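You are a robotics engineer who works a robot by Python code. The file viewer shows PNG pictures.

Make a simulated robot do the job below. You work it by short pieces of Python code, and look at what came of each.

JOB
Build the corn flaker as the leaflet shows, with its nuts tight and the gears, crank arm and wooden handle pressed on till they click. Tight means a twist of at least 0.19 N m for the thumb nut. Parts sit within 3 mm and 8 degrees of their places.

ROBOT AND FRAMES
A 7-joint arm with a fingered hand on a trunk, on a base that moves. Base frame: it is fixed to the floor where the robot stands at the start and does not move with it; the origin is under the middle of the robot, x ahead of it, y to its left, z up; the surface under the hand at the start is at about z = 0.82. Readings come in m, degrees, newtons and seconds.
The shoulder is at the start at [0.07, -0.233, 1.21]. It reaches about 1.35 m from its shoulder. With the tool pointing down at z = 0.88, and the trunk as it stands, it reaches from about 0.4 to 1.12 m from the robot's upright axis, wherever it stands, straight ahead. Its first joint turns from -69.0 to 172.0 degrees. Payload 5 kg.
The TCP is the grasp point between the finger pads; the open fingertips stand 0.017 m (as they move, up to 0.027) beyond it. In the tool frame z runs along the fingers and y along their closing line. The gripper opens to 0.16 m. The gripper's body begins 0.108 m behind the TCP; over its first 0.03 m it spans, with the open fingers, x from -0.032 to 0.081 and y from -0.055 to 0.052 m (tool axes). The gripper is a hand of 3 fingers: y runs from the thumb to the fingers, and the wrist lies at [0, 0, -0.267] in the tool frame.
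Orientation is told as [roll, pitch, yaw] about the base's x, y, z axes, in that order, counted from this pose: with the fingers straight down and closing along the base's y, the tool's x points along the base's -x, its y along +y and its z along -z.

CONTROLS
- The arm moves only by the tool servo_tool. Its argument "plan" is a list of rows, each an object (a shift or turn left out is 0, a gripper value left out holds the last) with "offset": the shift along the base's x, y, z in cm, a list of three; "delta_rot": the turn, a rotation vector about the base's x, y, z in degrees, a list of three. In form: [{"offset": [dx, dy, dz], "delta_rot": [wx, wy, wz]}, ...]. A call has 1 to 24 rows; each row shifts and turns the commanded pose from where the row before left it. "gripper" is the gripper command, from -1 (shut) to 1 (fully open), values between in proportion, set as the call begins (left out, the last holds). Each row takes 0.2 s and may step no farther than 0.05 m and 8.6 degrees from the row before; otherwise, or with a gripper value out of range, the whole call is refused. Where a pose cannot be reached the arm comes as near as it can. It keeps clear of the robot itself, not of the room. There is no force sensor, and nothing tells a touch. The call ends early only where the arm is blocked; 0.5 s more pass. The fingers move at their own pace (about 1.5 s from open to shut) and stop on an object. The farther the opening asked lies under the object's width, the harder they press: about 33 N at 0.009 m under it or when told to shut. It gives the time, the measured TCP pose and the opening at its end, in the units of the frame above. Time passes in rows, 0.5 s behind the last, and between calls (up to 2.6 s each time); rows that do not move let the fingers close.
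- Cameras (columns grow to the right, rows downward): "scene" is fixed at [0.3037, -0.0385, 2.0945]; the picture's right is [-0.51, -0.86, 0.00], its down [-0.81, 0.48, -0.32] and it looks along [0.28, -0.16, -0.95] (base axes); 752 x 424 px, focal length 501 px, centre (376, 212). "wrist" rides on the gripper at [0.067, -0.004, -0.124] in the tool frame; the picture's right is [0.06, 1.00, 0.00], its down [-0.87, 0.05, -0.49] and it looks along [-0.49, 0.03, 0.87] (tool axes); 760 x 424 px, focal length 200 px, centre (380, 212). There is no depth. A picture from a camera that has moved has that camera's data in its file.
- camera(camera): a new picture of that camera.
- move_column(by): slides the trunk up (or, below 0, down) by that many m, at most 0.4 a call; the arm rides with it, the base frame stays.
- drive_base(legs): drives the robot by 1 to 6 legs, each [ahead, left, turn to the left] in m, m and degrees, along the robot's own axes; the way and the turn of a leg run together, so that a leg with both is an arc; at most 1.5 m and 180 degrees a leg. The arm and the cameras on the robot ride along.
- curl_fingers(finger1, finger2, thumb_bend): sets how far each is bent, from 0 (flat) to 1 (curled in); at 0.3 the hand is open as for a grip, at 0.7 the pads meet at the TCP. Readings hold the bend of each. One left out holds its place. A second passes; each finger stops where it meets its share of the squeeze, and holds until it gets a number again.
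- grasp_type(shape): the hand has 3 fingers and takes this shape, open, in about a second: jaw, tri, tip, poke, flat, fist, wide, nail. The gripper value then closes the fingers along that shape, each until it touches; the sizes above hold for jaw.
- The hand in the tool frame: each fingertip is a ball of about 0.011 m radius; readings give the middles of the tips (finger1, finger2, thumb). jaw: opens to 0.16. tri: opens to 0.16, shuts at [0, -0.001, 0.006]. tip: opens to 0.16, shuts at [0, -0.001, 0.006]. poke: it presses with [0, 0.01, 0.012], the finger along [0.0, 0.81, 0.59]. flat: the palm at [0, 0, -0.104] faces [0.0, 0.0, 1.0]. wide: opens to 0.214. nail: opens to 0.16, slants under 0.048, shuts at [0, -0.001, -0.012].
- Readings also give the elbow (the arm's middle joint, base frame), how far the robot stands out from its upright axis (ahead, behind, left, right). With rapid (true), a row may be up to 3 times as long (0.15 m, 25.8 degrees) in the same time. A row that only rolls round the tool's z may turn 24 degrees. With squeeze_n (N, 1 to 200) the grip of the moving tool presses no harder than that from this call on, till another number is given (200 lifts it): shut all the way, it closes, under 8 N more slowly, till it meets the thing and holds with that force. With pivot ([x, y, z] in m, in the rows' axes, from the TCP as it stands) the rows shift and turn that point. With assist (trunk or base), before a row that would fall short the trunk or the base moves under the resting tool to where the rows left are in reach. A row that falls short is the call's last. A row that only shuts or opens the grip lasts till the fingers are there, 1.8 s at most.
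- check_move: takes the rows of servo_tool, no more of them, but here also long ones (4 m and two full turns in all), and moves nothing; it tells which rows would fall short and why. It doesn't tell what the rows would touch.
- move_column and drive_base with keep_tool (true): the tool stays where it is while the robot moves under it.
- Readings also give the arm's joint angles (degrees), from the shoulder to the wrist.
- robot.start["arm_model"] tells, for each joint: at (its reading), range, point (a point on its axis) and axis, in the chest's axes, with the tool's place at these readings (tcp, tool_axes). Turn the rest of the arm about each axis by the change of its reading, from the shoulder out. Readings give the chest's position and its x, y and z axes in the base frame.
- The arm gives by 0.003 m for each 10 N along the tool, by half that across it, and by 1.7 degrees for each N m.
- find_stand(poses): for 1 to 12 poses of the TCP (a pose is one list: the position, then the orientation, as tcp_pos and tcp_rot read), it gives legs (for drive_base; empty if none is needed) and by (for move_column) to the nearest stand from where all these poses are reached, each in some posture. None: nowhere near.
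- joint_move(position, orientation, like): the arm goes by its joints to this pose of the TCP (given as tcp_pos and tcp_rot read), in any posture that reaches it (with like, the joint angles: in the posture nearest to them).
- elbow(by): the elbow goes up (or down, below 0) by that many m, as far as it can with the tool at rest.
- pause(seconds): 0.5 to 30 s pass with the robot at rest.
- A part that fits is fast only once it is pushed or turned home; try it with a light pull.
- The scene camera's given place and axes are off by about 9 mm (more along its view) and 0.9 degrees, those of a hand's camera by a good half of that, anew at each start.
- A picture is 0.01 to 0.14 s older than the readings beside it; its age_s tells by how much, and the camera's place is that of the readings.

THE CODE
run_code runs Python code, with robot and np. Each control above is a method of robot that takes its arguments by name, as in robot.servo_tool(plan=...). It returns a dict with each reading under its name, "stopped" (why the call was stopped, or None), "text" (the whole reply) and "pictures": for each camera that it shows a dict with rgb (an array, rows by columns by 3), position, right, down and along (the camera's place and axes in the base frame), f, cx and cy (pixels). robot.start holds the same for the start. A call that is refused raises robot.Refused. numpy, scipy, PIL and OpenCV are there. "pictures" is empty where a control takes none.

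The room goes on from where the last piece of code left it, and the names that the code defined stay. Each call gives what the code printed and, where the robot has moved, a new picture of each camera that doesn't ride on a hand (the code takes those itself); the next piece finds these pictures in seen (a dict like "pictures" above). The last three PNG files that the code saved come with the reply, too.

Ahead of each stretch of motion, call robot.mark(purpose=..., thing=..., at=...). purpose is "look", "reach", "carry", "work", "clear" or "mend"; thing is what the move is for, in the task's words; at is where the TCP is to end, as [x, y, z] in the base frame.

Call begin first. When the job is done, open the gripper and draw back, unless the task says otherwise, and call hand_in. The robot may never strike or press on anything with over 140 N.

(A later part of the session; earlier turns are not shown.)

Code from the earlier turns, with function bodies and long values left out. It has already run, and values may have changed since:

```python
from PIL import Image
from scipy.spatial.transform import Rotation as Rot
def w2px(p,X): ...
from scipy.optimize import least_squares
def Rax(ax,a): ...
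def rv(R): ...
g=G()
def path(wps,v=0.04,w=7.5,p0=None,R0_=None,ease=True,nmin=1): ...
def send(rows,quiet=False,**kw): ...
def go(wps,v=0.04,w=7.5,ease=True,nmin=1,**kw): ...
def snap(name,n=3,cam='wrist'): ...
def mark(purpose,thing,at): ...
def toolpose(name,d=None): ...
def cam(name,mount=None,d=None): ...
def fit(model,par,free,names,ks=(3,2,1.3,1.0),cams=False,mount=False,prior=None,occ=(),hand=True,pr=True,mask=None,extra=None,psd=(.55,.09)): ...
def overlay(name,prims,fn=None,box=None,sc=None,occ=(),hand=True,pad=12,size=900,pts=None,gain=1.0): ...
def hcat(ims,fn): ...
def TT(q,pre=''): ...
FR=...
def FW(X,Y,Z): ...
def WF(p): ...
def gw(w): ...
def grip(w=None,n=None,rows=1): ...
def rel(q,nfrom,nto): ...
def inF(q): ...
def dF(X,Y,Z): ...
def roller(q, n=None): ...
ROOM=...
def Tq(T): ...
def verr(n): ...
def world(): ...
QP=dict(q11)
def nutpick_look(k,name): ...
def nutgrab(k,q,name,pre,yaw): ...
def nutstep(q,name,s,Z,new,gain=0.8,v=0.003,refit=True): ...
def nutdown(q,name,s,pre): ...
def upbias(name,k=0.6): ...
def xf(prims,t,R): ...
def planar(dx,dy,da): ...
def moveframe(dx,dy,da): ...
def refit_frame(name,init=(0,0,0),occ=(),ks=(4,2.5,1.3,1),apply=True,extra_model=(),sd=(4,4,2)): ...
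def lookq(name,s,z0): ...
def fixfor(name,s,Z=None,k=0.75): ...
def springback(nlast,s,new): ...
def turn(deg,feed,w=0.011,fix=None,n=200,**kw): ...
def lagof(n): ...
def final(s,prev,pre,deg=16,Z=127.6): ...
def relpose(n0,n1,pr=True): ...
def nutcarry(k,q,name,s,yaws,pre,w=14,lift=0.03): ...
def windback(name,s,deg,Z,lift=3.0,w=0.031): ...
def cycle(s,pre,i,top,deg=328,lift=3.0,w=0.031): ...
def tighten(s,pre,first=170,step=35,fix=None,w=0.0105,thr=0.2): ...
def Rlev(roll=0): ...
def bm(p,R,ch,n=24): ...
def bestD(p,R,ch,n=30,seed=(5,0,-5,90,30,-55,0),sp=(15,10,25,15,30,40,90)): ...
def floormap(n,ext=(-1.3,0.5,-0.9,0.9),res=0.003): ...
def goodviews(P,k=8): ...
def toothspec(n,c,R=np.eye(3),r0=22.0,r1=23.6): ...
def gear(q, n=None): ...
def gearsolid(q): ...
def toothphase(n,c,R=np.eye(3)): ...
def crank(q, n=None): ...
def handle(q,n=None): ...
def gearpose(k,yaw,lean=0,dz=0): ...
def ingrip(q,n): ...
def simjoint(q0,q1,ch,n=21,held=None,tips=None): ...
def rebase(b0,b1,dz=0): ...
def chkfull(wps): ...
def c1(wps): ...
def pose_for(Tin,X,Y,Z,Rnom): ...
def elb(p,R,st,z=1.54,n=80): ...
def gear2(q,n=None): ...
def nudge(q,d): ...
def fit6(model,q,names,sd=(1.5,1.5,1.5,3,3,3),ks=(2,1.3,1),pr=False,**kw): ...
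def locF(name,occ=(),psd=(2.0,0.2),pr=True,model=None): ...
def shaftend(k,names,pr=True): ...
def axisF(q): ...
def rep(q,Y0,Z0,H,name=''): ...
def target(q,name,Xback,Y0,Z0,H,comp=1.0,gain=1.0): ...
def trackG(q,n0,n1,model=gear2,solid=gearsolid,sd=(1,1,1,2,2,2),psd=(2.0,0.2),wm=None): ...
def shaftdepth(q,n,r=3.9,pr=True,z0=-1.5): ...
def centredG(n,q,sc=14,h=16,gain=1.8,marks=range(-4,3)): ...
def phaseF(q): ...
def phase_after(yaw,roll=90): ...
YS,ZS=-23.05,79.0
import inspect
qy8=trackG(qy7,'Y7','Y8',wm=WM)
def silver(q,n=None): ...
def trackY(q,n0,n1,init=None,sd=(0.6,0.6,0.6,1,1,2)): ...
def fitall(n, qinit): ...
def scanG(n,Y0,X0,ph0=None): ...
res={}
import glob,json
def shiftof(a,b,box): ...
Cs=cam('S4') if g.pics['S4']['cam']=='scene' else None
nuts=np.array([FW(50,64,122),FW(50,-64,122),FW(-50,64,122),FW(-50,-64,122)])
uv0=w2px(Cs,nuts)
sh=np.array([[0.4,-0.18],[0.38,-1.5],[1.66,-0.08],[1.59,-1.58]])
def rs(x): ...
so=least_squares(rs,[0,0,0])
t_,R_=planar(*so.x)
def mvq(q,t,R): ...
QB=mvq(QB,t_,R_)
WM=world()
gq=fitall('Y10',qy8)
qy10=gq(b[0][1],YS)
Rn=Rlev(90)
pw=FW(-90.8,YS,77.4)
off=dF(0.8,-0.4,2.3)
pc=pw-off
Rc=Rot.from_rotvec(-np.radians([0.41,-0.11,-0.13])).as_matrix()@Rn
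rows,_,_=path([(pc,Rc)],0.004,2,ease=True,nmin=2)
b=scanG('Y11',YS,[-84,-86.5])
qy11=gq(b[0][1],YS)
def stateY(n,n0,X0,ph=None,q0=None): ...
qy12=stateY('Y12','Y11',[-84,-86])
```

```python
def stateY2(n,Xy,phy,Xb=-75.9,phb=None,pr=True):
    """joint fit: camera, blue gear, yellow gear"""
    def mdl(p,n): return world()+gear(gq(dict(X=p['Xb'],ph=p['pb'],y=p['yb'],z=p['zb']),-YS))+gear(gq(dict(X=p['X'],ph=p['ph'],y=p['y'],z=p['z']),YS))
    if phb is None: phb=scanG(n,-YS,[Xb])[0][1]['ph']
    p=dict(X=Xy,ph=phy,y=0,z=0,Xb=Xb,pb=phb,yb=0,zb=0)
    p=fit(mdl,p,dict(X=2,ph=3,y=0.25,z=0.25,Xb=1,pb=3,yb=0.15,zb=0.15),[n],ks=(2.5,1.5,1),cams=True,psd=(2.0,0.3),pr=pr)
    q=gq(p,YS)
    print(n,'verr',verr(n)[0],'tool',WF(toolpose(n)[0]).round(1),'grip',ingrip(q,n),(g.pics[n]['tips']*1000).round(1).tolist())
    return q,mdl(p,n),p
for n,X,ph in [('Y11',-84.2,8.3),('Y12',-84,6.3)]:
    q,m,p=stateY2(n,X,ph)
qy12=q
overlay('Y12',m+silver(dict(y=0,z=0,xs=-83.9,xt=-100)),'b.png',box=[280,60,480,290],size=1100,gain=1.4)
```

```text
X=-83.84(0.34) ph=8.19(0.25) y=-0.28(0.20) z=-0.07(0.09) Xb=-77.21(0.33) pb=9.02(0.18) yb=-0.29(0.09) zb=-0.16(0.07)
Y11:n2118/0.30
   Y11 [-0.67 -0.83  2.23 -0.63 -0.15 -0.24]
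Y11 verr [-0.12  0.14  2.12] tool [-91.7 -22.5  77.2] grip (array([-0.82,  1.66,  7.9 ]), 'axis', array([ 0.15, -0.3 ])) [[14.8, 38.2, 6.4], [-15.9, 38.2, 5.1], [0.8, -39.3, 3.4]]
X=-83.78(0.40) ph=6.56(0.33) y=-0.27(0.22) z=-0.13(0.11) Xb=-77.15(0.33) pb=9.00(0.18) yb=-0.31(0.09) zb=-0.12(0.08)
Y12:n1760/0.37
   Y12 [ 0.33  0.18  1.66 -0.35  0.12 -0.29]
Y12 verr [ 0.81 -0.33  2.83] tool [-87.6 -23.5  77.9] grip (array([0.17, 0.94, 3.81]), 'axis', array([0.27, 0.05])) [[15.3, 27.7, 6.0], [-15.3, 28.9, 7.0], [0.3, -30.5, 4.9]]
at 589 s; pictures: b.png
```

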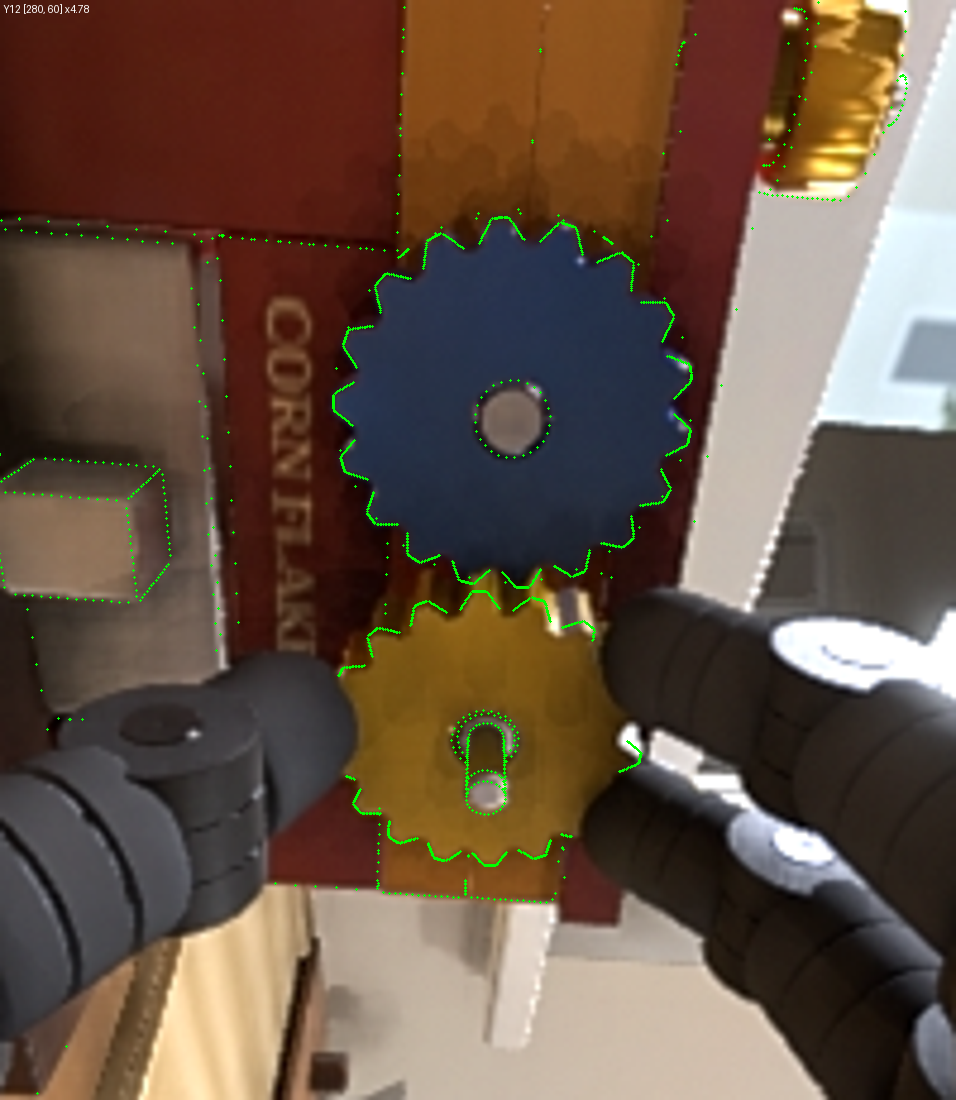

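```python
def bluefit(n,X0=-76.5):
    b=scanG(n,-YS,[X0]); p=b[0][1]
    p=fit(lambda p,n:gear(gq(p,-YS)),p,dict(X=2,ph=3,y=2,z=2),[n],ks=(1.3,1),pr=False)
    return gq(p,-YS)
# older pictures were taken before the frame moved: undo the move for them
def withold(fn):
    global FR
    sv=dict(FR); FR.update(mvq(FR,-R_.T@t_,R_.T))
    try: return fn()
    finally: FR.update(sv)
ims=[]
for n in ['G14','G16','G17','Y6','Y7','Y8','Y9']:
    q=withold(lambda:bluefit(n,-79 if n=='G16' else -76)); ims.append(centredG(n,q,sc=14,h=13,gain=1.6)); print(n,withold(lambda:axisF(q)[0].round(2)))
for n in ['Y10','Y11','Y12']:
    q=bluefit(n); ims.append(centredG(n,q,sc=14,h=13,gain=1.6)); print(n,axisF(q)[0].round(2))
W=ims[0].width; im=Image.new('RGB',(W*5,W*2))
for i,a in enumerate(ims): im.paste(a,(i%5*W,i//5*W))
im.save('a.png')
```

```text
G14 [-76.83  23.01  78.62]
G16 [-79.68  23.13  78.52]
G17 [-76.8   22.85  78.76]
Y6 [-77.16  23.23  78.75]
Y7 [-76.99  23.24  78.81]
Y8 [-77.2   23.23  78.79]
Y9 [-77.43  23.31  78.78]
Y10 [-77.11  22.92  78.75]
Y11 [-76.95  22.58  78.78]
Y12 [-76.72  22.47  78.83]
at 589 s; pictures: a.png
```

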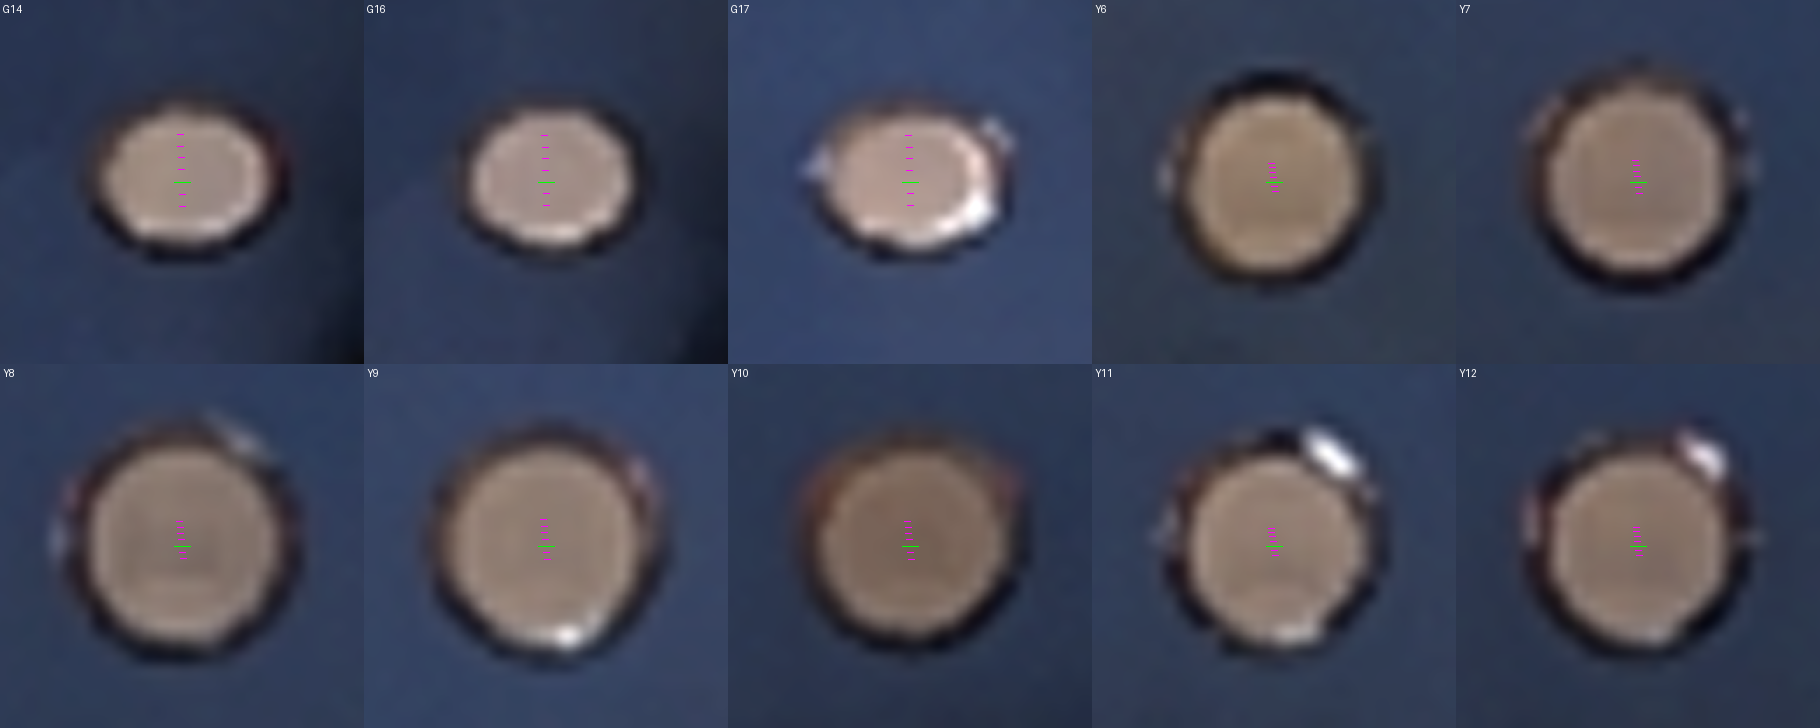

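```python
def desc(P):
    Tf=TT(FR)
    if P['k']=='c':
        a=Tf[1].T@P['R'][:,2]; c=WF(P['c']); e0=c-a*P['l']*1000; e1=c+a*P['l']*1000
        return 'cyl r%.2f %s -> %s'%(P['r']*1000,e0.round(1),e1.round(1))
    if P['k']=='b':
        h=np.abs(Tf[1].T@P['R'])@P['h']*1000 if 'h' in P else None; c=WF(P['c'])
        return 'box %s .. %s'%((c-h).round(1),(c+h).round(1))
    return P['k']
for k in ['RS','RB','LF','UF','plate','GB']:
    print(k)
    for P in ROOM[k]:
        if P['k'] in 'cb': print('   ',desc(P))
print(inF(QP),QP)
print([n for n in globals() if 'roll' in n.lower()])
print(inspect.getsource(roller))
```

```text
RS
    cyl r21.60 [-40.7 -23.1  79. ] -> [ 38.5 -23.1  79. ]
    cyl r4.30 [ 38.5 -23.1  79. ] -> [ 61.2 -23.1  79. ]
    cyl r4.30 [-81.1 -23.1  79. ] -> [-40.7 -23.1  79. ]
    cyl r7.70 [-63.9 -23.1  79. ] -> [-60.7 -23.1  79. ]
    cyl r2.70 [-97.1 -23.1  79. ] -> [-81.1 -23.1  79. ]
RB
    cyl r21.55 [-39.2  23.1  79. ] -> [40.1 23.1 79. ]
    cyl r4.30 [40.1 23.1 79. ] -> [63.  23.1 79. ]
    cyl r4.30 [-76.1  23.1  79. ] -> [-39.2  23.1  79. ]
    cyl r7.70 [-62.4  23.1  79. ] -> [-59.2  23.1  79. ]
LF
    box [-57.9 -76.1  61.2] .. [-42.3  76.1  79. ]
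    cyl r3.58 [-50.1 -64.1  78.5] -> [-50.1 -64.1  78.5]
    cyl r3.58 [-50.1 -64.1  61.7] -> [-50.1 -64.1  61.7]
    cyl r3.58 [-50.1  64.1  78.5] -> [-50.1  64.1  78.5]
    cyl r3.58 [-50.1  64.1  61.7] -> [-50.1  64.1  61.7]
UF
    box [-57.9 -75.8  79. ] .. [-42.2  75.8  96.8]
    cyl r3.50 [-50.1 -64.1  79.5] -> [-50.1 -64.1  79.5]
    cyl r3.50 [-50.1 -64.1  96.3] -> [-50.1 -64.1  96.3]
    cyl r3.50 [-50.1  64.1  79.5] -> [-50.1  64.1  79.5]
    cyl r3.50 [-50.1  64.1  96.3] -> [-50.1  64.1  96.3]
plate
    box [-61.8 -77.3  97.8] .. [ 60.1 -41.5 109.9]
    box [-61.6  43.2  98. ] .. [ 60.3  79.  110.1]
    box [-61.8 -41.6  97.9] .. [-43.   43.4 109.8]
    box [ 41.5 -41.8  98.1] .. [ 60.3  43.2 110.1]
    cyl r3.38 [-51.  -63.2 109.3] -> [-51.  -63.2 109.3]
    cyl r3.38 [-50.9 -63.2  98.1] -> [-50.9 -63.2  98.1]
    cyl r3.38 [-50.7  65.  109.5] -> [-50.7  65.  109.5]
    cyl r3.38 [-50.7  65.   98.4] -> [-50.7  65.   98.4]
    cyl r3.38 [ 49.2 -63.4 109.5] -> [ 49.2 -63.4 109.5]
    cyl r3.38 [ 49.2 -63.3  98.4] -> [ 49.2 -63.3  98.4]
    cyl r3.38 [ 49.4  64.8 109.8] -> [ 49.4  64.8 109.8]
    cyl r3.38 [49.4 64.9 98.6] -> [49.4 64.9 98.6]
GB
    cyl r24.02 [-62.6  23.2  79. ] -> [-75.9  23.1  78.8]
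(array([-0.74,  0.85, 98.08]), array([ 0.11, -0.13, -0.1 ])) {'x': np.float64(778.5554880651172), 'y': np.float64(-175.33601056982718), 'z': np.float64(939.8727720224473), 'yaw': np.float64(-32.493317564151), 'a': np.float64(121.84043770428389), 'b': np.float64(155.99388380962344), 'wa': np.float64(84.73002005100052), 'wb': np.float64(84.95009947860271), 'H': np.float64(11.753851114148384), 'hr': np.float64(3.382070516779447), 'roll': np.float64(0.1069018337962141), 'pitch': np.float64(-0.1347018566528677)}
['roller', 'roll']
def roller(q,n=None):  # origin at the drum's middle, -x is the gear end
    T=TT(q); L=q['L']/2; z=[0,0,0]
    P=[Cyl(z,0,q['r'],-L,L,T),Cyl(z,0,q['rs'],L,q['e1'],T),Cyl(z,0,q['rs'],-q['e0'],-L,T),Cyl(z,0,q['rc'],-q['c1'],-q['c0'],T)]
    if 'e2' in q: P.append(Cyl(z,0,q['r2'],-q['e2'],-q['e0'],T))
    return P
at 589 s; pictures: none, as the robot has not moved
```

```python
pe=g.p+dF(-14.5,0,0)
mark('mend','yellow gear',pe)
go([(pe,g.R)],v=0.008,quiet=True)
snap('Y13'); g.dp['Y13']=g.dp['Y12'].copy(); q=rel(qy12,'Y12','Y13')
WB=gear(gq(dict(X=-77.0,ph=9.0,y=-0.2,z=-0.15),-YS))
fit(lambda q_,n:world()+WB,{'d':0},{'d':1},['Y13'],ks=(4,2.5,1.3,1),cams=True,occ=gearsolid(q),psd=(2.0,0.3),pr=True)
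qy13=fit6(gear2,rel(qy12,'Y12','Y13'),['Y13'],sd=(1,1,1,2,2,2)); rep(qy13,YS,ZS,13.3); print(ingrip(qy13,'Y13'),verr('Y13'),phaseF(qy13),phaseF(qy12),g.last['fingertips'])
overlay('Y13',world()+WB+gear2(qy13)+silver(dict(y=0,z=0,xs=-83.9,xt=-100)),'b.png',box=[280,60,480,290],size=1100,gain=1.4)
```

```text
d=0.00(1.00)
Y13:n1265/0.26
   Y13 [ 0.25  0.56  1.64 -0.59  0.15 -0.38]
 front X -98.1 back X -84.8 | back face off (Y 0.96, Z -0.44) front off (Y 0.28, Z -0.54) tilt (Y 2.9, Z 0.5)
(array([-0.35,  0.96,  3.83]), 'axis', array([3.28, 0.42])) (array([0.95, 0.74, 2.39]), array([-0.12,  0.15, -0.46])) 13.153200067381814 13.444573297954555 [[0.0153, 0.0277, 0.006], [-0.0153, 0.0289, 0.007], [0.0003, -0.0305, 0.0049]]
at 590 s; pictures: scene, b.png
```

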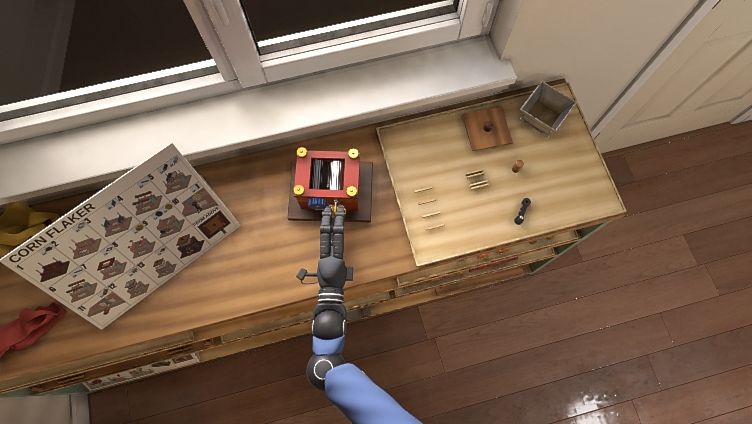

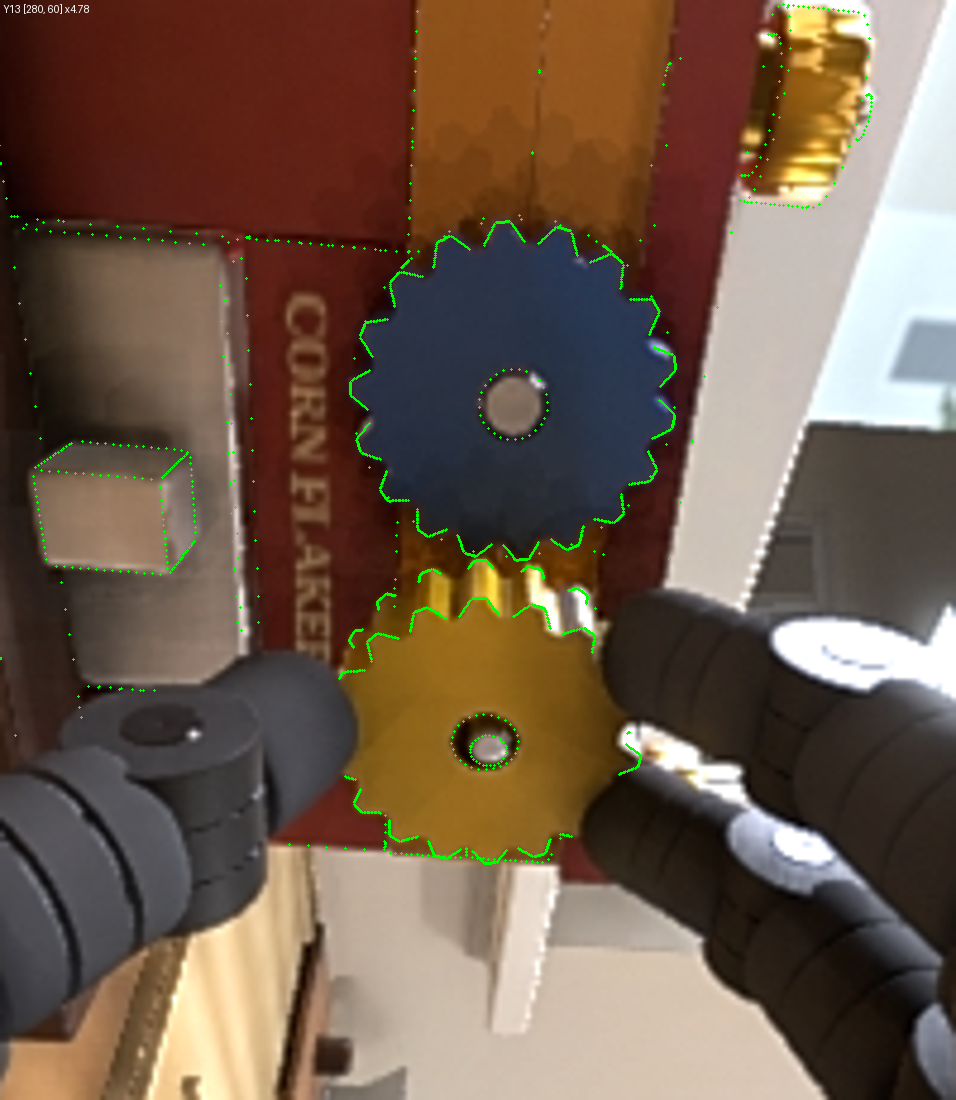

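```python
p1,R1=target(qy13,'Y13',-84.6,YS-0.15,ZS-0.1,13.3,comp=0.8)
p2=p1+dF(16.5,0,0)
print(WF(g.p),WF(p1),rv(R1@g.R.T))
mark('mend','yellow gear',p2)
go([(p1,R1),(p2,R1)],v=0.006,w=2,quiet=True)
def tY(qp,n0,n1):
    snap(n1); g.dp[n1]=g.dp[n0].copy(); q=rel(qp,n0,n1)
    fit(lambda q_,n:world()+WB,{'d':0},{'d':1},[n1],ks=(4,2.5,1.3,1),cams=True,occ=gearsolid(q),psd=(2.0,0.3),pr=False)
    q=fit6(gear2,rel(qp,n0,n1),[n1],sd=(1,1,1,2,2,2)); rep(q,YS,ZS,13.3); p=g.pics[n1]
    print(n1,'dp',g.dp[n1].round(2),'grip',ingrip(q,n1),'verr',verr(n1)[0],'meas-cmd',(TT(FR)[1].T@(p['tcp']-p['cmd'][0])*1000).round(2),'tool',WF(toolpose(n1)[0]).round(1),'ph %.1f'%phaseF(q),(p['tips']*1000).round(1).tolist())
    return q
qy14=tY(qy13,'Y13','Y14')
overlay('Y14',world()+WB+gear2(qy14)+silver(dict(y=0,z=0,xs=-80.6,xt=-96.7)),'b.png',box=[280,60,480,290],size=1100,gain=1.4)
```

```text
[-102.9   -23.15   75.1 ] [-102.65885212  -23.55723023   75.54541059] [ 0.19654026  0.30983333 -2.35814577]
 front X -81.7 back X -68.4 | back face off (Y -0.04, Z 0.73) front off (Y -0.33, Z 0.63) tilt (Y 1.2, Z 0.4)
Y14 dp [ 0.74  0.19  2.66 -0.65 -0.11 -0.15] grip (array([-0.31,  0.96,  3.84]), 'axis', array([3.3 , 0.27])) verr [0.61 0.61 3.11] meas-cmd [-0.93 -0.12 -0.84] tool [-85.5 -22.9  78.7] ph 13.5 [[15.3, 27.7, 6.0], [-15.3, 28.9, 7.0], [0.3, -30.5, 4.9]]
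at 592 s; pictures: scene, b.png
```

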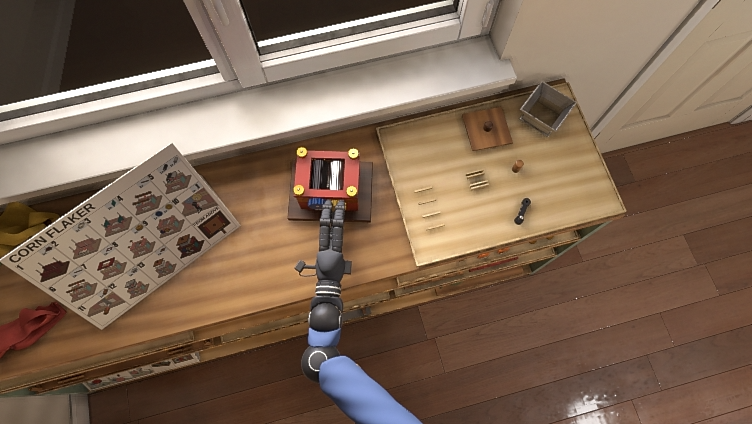

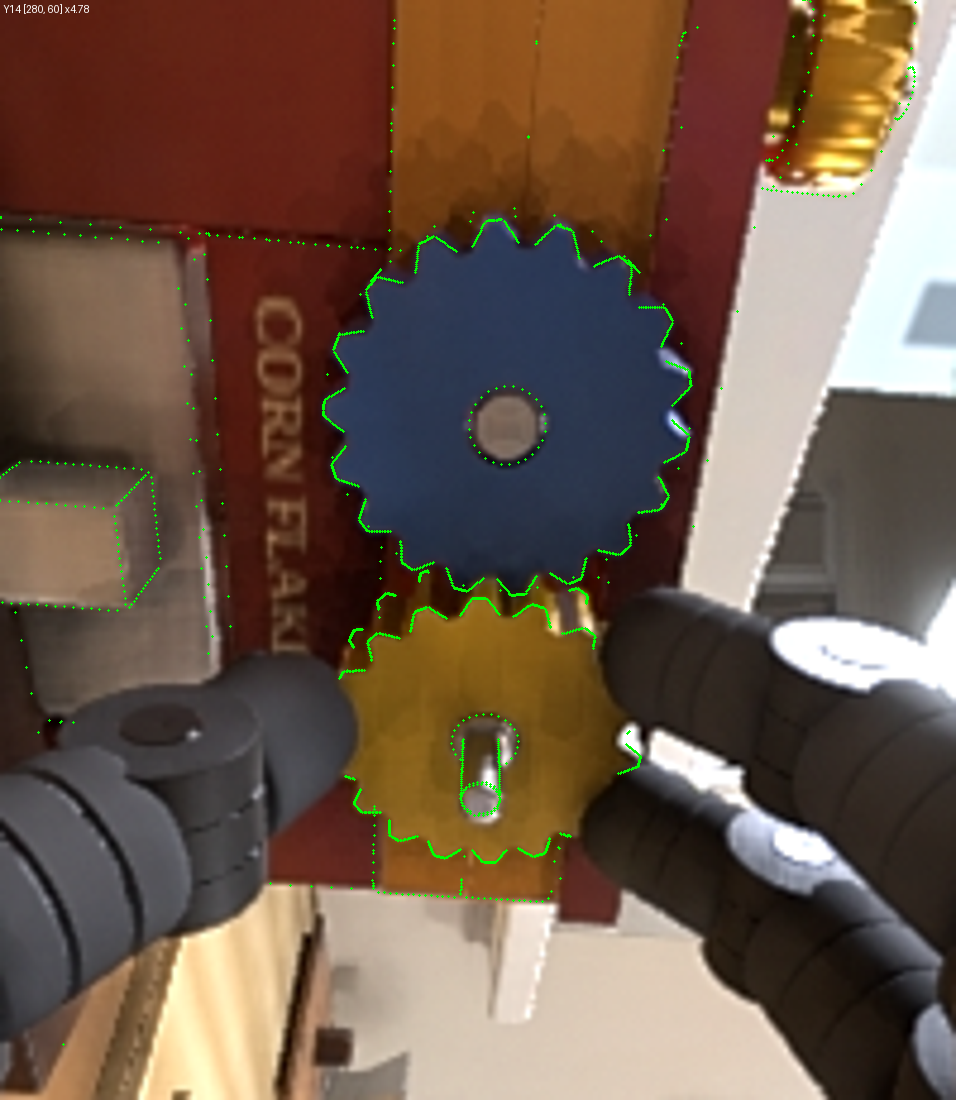

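```python
pe=g.p+dF(10.5,0,-0.7)
mark('work','yellow gear',pe)
go([(pe,g.R)],v=0.004,quiet=True)
snap('Y15'); g.dp['Y15']=g.dp['Y14'].copy()
qq=gq(dict(X=-76.8,ph=6.5,y=0,z=0),YS)
fit(lambda q_,n:world()+WB,{'d':0},{'d':1},['Y15'],ks=(4,2.5,1.3,1),cams=True,occ=gearsolid(qq),psd=(2.0,0.3),pr=False)
b=scanG('Y15',YS,[-76,-78],6.5); print([(round(s,1),{k:round(float(v),2) for k,v in p.items()}) for s,p in b[:3]]); qy15=gq(b[0][1],YS)
def pst(n,q):
    p=g.pics[n]; print(n,'dp',g.dp[n].round(2),'grip',ingrip(q,n),'verr',verr(n)[0],'meas-cmd',(TT(FR)[1].T@(p['tcp']-p['cmd'][0])*1000).round(2),'tool',WF(toolpose(n)[0]).round(1),(p['tips']*1000).round(1).tolist())
pst('Y15',qy15)
hcat([overlay(n,gear(q_)+silver(dict(y=0,z=0,xs=-80.6,xt=-96.7)),box=[340,170,430,255],size=800,gain=1.6) for n,q_ in [('Y15',qy15)]]+[centredG('Y15',qy15,sc=14,h=27,marks=[0])],'a.png')
```

```text
[(69.3, {'X': -76.77, 'ph': 2.32, 'y': -0.24, 'z': 0.14}), (57.3, {'X': -77.02, 'ph': 2.69, 'y': -0.09, 'z': 0.03})]
Y15 dp [-0.21  0.35  1.57 -0.45 -0.1  -0.14] grip (array([-2.  ,  2.43,  2.84]), 'axis', array([2.07, 0.09])) verr [-3.89  2.36  1.86] meas-cmd [-3.93  2.62  0.06] tool [-79.5 -21.2  76.7] [[14.4, 24.2, 4.9], [-15.2, 27.0, 6.2], [0.8, -26.7, 2.6]]
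at 593 s; pictures: scene, a.png
```

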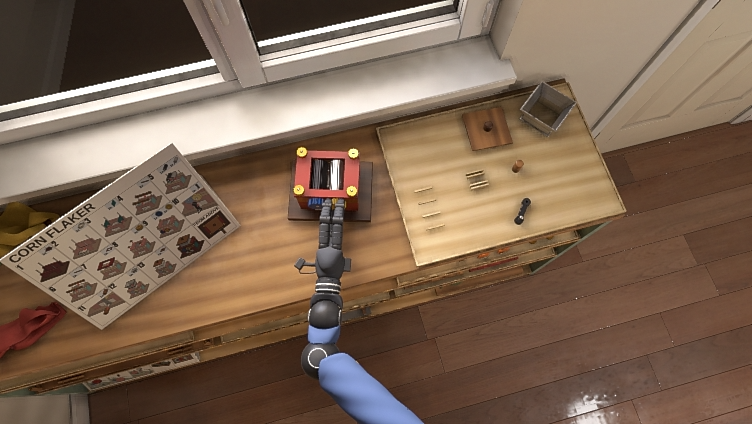

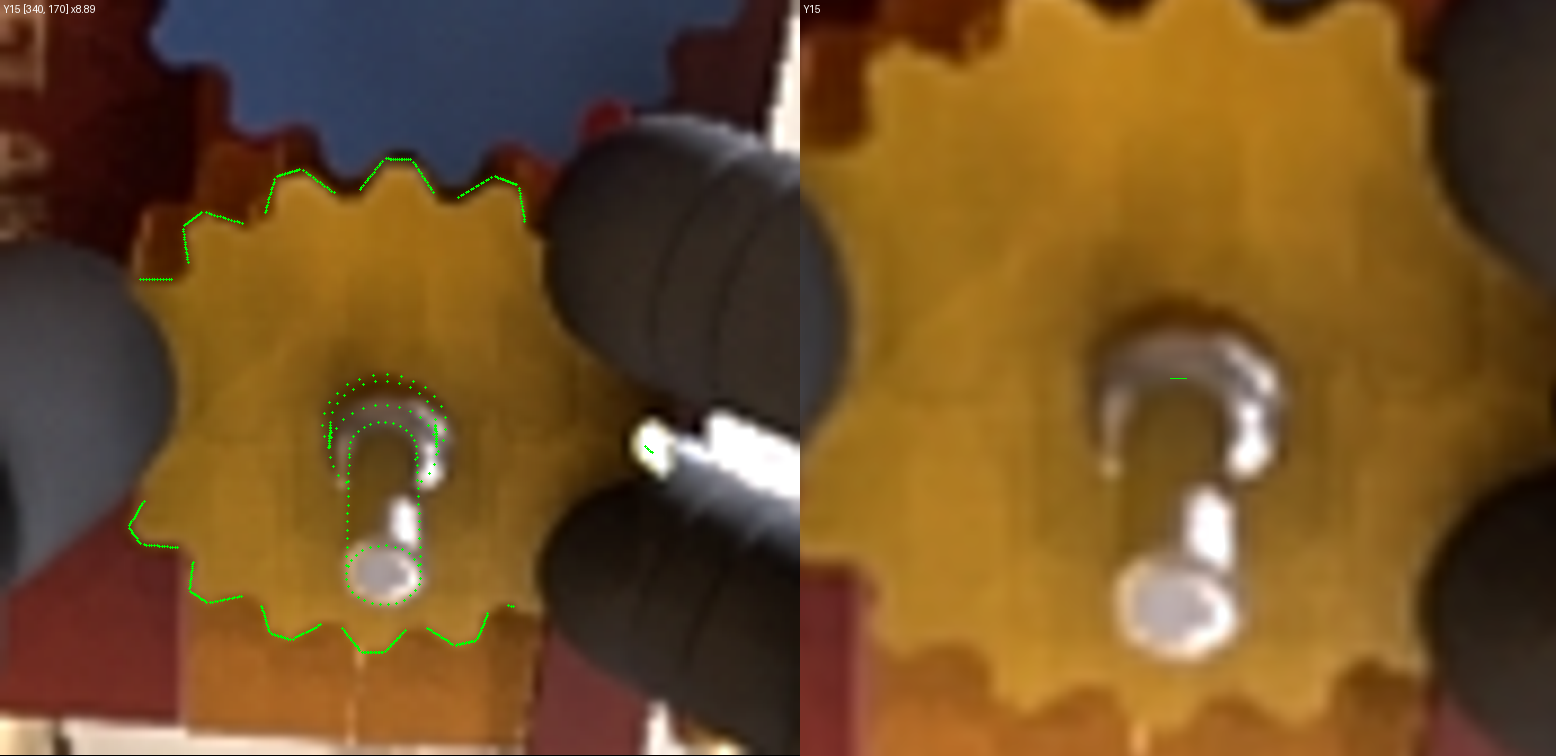

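```python
def scenes(k=4):
    fs=sorted(glob.glob('pics/*_scene.png'),key=lambda s:int(s.split('/')[1].split('_')[0]))[-k:]
    return fs,[np.array(Image.open(f).convert('RGB')).astype(np.float32) for f in fs]
def nutboxes():
    uv=w2px(Cs,np.array([FW(50,64,122),FW(50,-64,122),FW(-50,64,122),FW(-50,-64,122)])); return [[int(u-8),int(v-8),int(u+9),int(v+9)] for u,v in uv]
def slid(k=4):
    fs,S_=scenes(k)
    for f,s in zip(fs[1:],S_[1:]): print(f,[np.round(shiftof(S_[0],s,b).astype(float),2).tolist() for b in nutboxes()])
slid(6)
ims=[centredG(n,q_,sc=14,h=20,marks=[0]) for n,q_ in [('Y8',withold(lambda:gq(res['Y8'],YS))),('Y9',withold(lambda:gq(res['Y9'],YS))),('Y15',qy15)]]
hcat(ims,'a.png')
```

```text
pics/1298_scene.png [[-0.02, -0.01], [0.01, -0.02], [0.0, -0.03], [0.02, -0.04]]
pics/1304_scene.png [[0.0, 0.0], [-0.01, 0.0], [-0.02, -0.03], [0.0, -0.0]]
pics/1309_scene.png [[-0.01, -0.0], [-0.0, -0.03], [-0.01, -0.02], [0.01, -0.01]]
pics/1314_scene.png [[0.02, 0.02], [0.01, -0.02], [-0.03, -0.01], [-0.0, -0.02]]
pics/1319_scene.png [[0.03, -0.01], [0.02, -0.04], [0.09, 0.0], [0.1, -0.13]]
at 593 s; pictures: a.png
```

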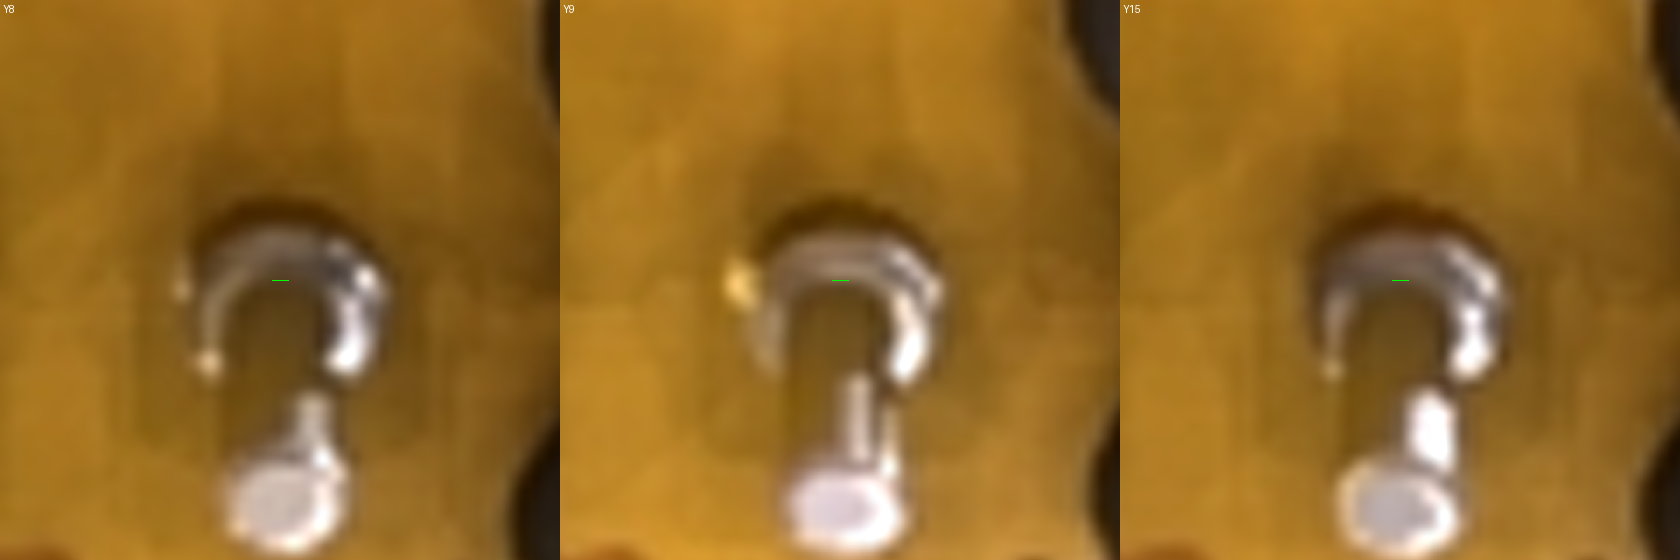

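```python
off=dF(0.7,0.2,2.4); dRn=Rot.from_rotvec(-np.radians([0.1,0.0,-0.2])).as_matrix()
Rf=dRn@Rax(dF(0,1000,0),-1.5)@Rlev(90)
print((TT(FR)[1].T@Rf).round(3))
pA=FW(-97.0,YS,ZS-4.2)-off
mark('work','yellow gear',FW(-93.5,YS,ZS-4.2))
rows,_,_=path([(pA,Rf)],0.008,2,ease=True,nmin=3)
send([{'offset':(dF(-3.5,0,0)*100).tolist()},{'offset':[0,0,0]}][:0]+rows,gripper=gw(0.052),squeeze_n=60,quiet=True)
snap('Y16'); g.dp['Y16']=g.dp['Y15'].copy()
q16,m16,p16=stateY2('Y16',-76.8,2.5,Xb=-77)
hcat([overlay('Y16',m16+silver(dict(y=0,z=0,xs=-80.6,xt=-96.7)),box=[300,90,460,270],size=800,gain=1.4),centredG('Y16',q16,sc=14,h=28,marks=[0])],'a.png')
```

```text
[[-0.003 -0.027  1.   ]
 [ 1.     0.001  0.004]
 [-0.001  1.     0.027]]
X=-77.08(0.37) ph=2.21(0.22) y=-0.39(0.19) z=0.20(0.09) Xb=-77.57(0.32) pb=8.92(0.17) yb=-0.22(0.09) zb=-0.19(0.07)
Y16:n2177/0.24
   Y16 [-0.07  0.1   1.33 -0.65 -0.07 -0.23]
Y16 verr [0.23 0.19 2.4 ] tool [-97.5 -23.1  74.8] grip (array([-0.37,  3.79, 20.51]), 'axis', array([ 0.03, -1.7 ])) [[14.9, 36.8, 5.8], [-15.5, 36.8, 5.8], [-0.4, -38.2, 4.5]]
at 595 s; pictures: scene, a.png
```

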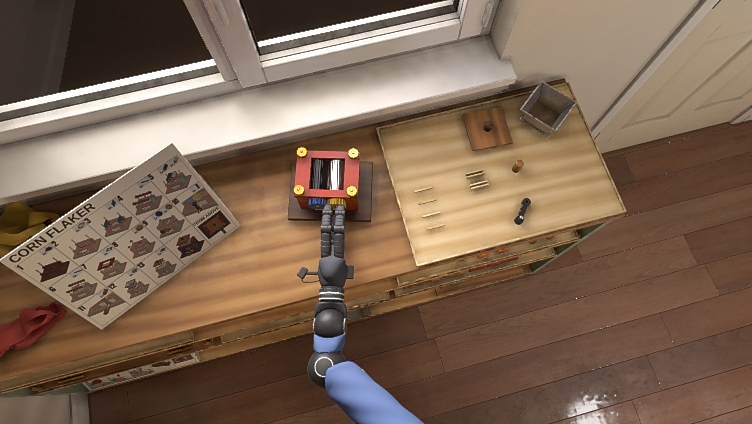

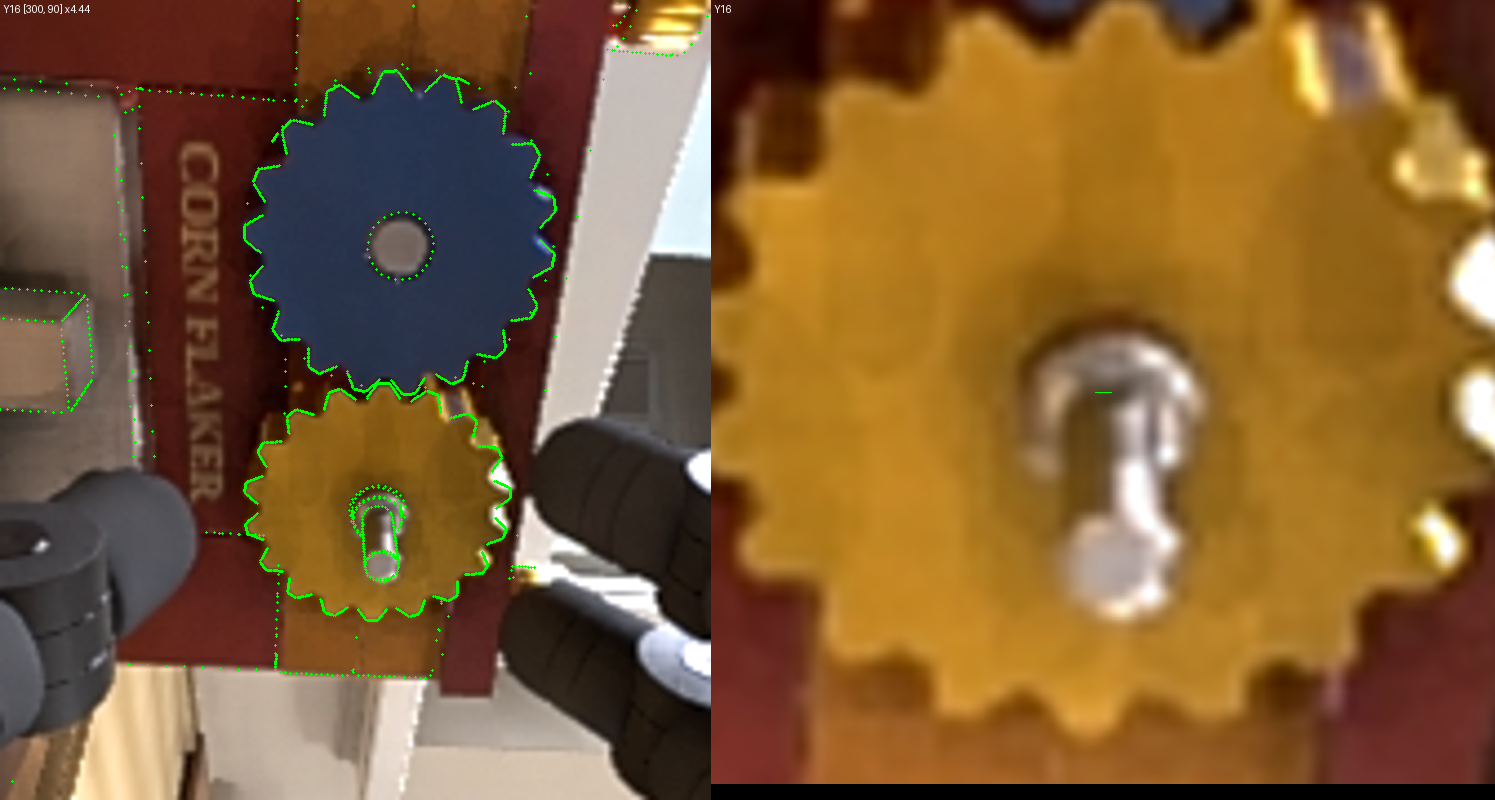

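```python
pe=g.p+dF(11.5,-0.2,-0.3)
rows,_,_=path([(pe,g.R)],0.004,2,ease=True,nmin=3)
send([{'offset':[0,0,0]}]*2+rows,gripper=gw(0.002),quiet=True)
snap('Y17'); g.dp['Y17']=g.dp['Y16'].copy()
fit(lambda q_,n:world()+WB,{'d':0},{'d':1},['Y17'],ks=(4,2.5,1.3,1),cams=True,occ=gearsolid(q16),psd=(2.0,0.3),pr=True)
pst('Y17',q16); 
hcat([overlay('Y17',world()+WB+gear(q16)+silver(dict(y=0,z=0,xs=-80.6,xt=-96.7)),box=[300,90,460,270],size=900,gain=1.4)],'a.png')
```

```text
d=0.00(1.00)
Y17:n1178/0.28
   Y17 [-2.12  1.25  1.77 -0.69 -0.15 -1.06]
Y17 dp [-2.12  1.25  1.77 -0.69 -0.15 -1.06] grip (array([-1.73,  6.08, 16.73]), 'axis', array([ 0.73, -1.64])) verr [-7.4   1.93  0.53] meas-cmd [-5.09  1.72 -1.79] tool [-93.6 -21.5  72.6] [[14.9, 2.4, 3.5], [-15.6, 4.2, 3.2], [0.5, -3.7, 1.7]]
at 598 s; pictures: scene, a.png
```

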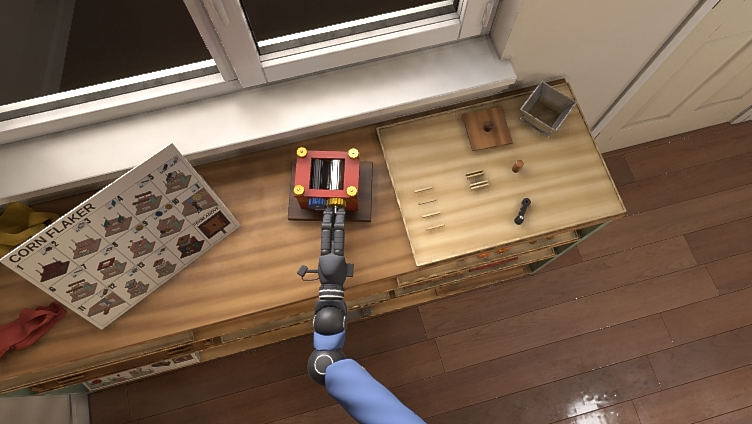

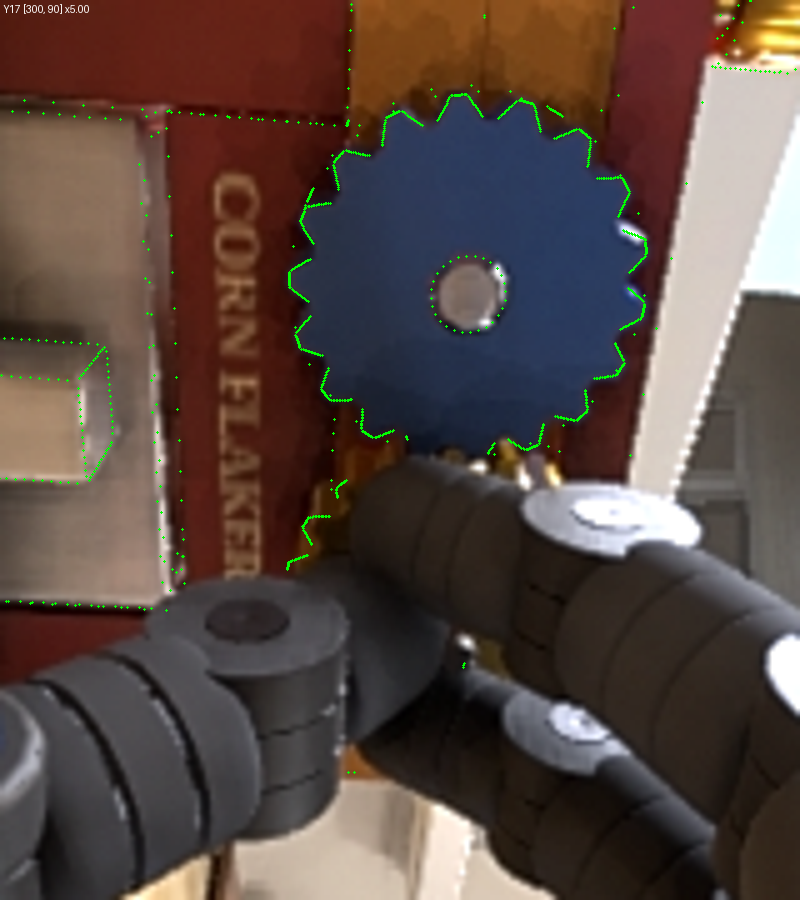

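```python
slid(4)
def framefromscene(k=2,apply=True):
    global QB,WB
    fs,S_=scenes(k); sh=np.array([shiftof(S_[0],S_[-1],b) for b in nutboxes()],float)
    nuts=np.array([FW(50,64,122),FW(50,-64,122),FW(-50,64,122),FW(-50,-64,122)]); uv0=w2px(Cs,nuts)
    def rs(x):
        t,R=planar(*x); return (w2px(Cs,nuts@R.T+t)-uv0-sh).ravel()
    so=least_squares(rs,[0,0,0]); print('frame moved',so.x.round(2),'in frame axes',(TT(FR)[1].T@np.r_[so.x[:2],0]).round(2),'res',np.abs(so.fun).max().round(2))
    if apply:
        t,R=planar(*so.x); moveframe(*so.x); QB=mvq(QB,t,R); WB=xf(WB,t,R)
    return so.x
x=framefromscene(4)
q17=gq(dict(X=-77,ph=2.2,y=-0.3,z=0.1),YS)
g.dp['Y17']=g.dp['Y16'].copy()
fit(lambda q_,n:world()+WB,{'d':0},{'d':1},['Y17'],ks=(4,2.5,1.3,1),cams=True,occ=gearsolid(q17),psd=(2.0,0.3),pr=True)
pst('Y17',q17)
Image.fromarray(np.clip(g.pics['Y17']['rgb']*2.2,0,255).astype(np.uint8)).crop([330,150,450,270]).resize((1080,1080),Image.BICUBIC).save('a.png')
```

```text
pics/1319_scene.png [[0.02, -0.03], [0.02, -0.04], [0.09, 0.0], [0.1, -0.12]]
pics/1324_scene.png [[0.02, -0.08], [-0.0, -0.17], [0.17, -0.05], [0.15, -0.19]]
pics/1329_scene.png [[0.05, -0.05], [0.03, -0.11], [0.13, 0.02], [0.12, -0.12]]
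frame moved [ 0.05 -0.26  0.12] in frame axes [ 0.18 -0.19  0.  ] res 0.03
d=0.00(1.00)
Y17:n1179/0.28
   Y17 [-2.15  0.83  1.76 -0.7  -0.16 -0.96]
Y17 dp [-2.15  0.83  1.76 -0.7  -0.16 -0.96] grip (array([-1.65,  5.98, 16.83]), 'axis', array([ 0.64, -1.65])) verr [-7.21  1.57  0.53] meas-cmd [-5.08  1.73 -1.79] tool [-93.6 -21.5  72.6] [[14.9, 2.4, 3.5], [-15.6, 4.2, 3.2], [0.5, -3.7, 1.7]]
at 598 s; pictures: a.png
```

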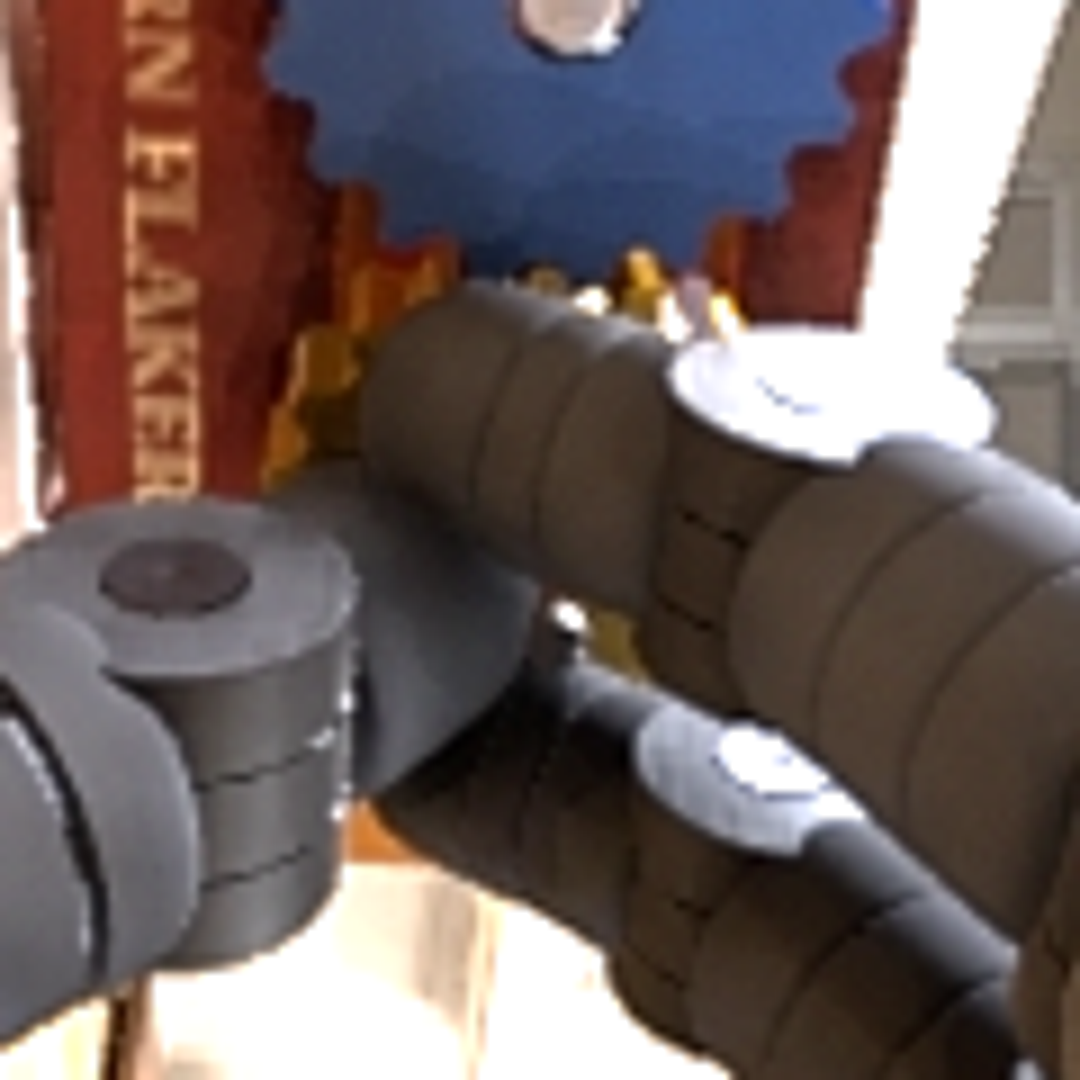

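```python
off=dF(0.6,0.2,2.4); Rg=dRn@Rlev(90)
pB=g.p+dF(-10.5,0,0); pC=FW(-96.5,YS-0.2,ZS-1.4)-off; pD=FW(-80.9,YS-0.2,ZS-1.4)-off
mark('reach','yellow gear',FW(-80.9,YS,ZS-1.4))
rows,_,_=path([(pB,g.R)],0.008,2,ease=False,nmin=2)
send(rows,quiet=True)
rows,_,_=path([(pC,Rg),(pD,Rg)],0.008,2,ease=True,nmin=2)
send([{'offset':[0,0,0]}]*3+rows,gripper=gw(0.054),quiet=True)
snap('Y18'); g.dp['Y18']=g.dp['Y16'].copy()
q18,m18,p18=stateY2('Y18',-76.8,2.5,Xb=-77)
hcat([overlay('Y18',m18+silver(dict(y=0,z=0,xs=-80.6,xt=-96.7)),box=[300,90,460,270],size=800,gain=1.4),centredG('Y18',q18,sc=14,h=28,marks=[0])],'a.png')
```

```text
X=-78.08(0.30) ph=6.55(0.19) y=-0.38(0.17) z=0.13(0.08) Xb=-77.52(0.24) pb=8.79(0.13) yb=-0.30(0.07) zb=-0.22(0.06)
Y18:n2188/0.22
   Y18 [ 0.22 -0.45  1.27 -0.59 -0.2  -0.09]
Y18 verr [1.43 0.02 2.52] tool [-80.1 -23.4  77.7] grip (array([-0.01,  1.4 ,  1.99]), 'axis', array([-0.48, -0.14])) [[15.1, 37.3, 6.0], [-15.0, 37.2, 6.3], [-0.3, -39.2, 5.0]]
at 601 s; pictures: scene, a.png
```

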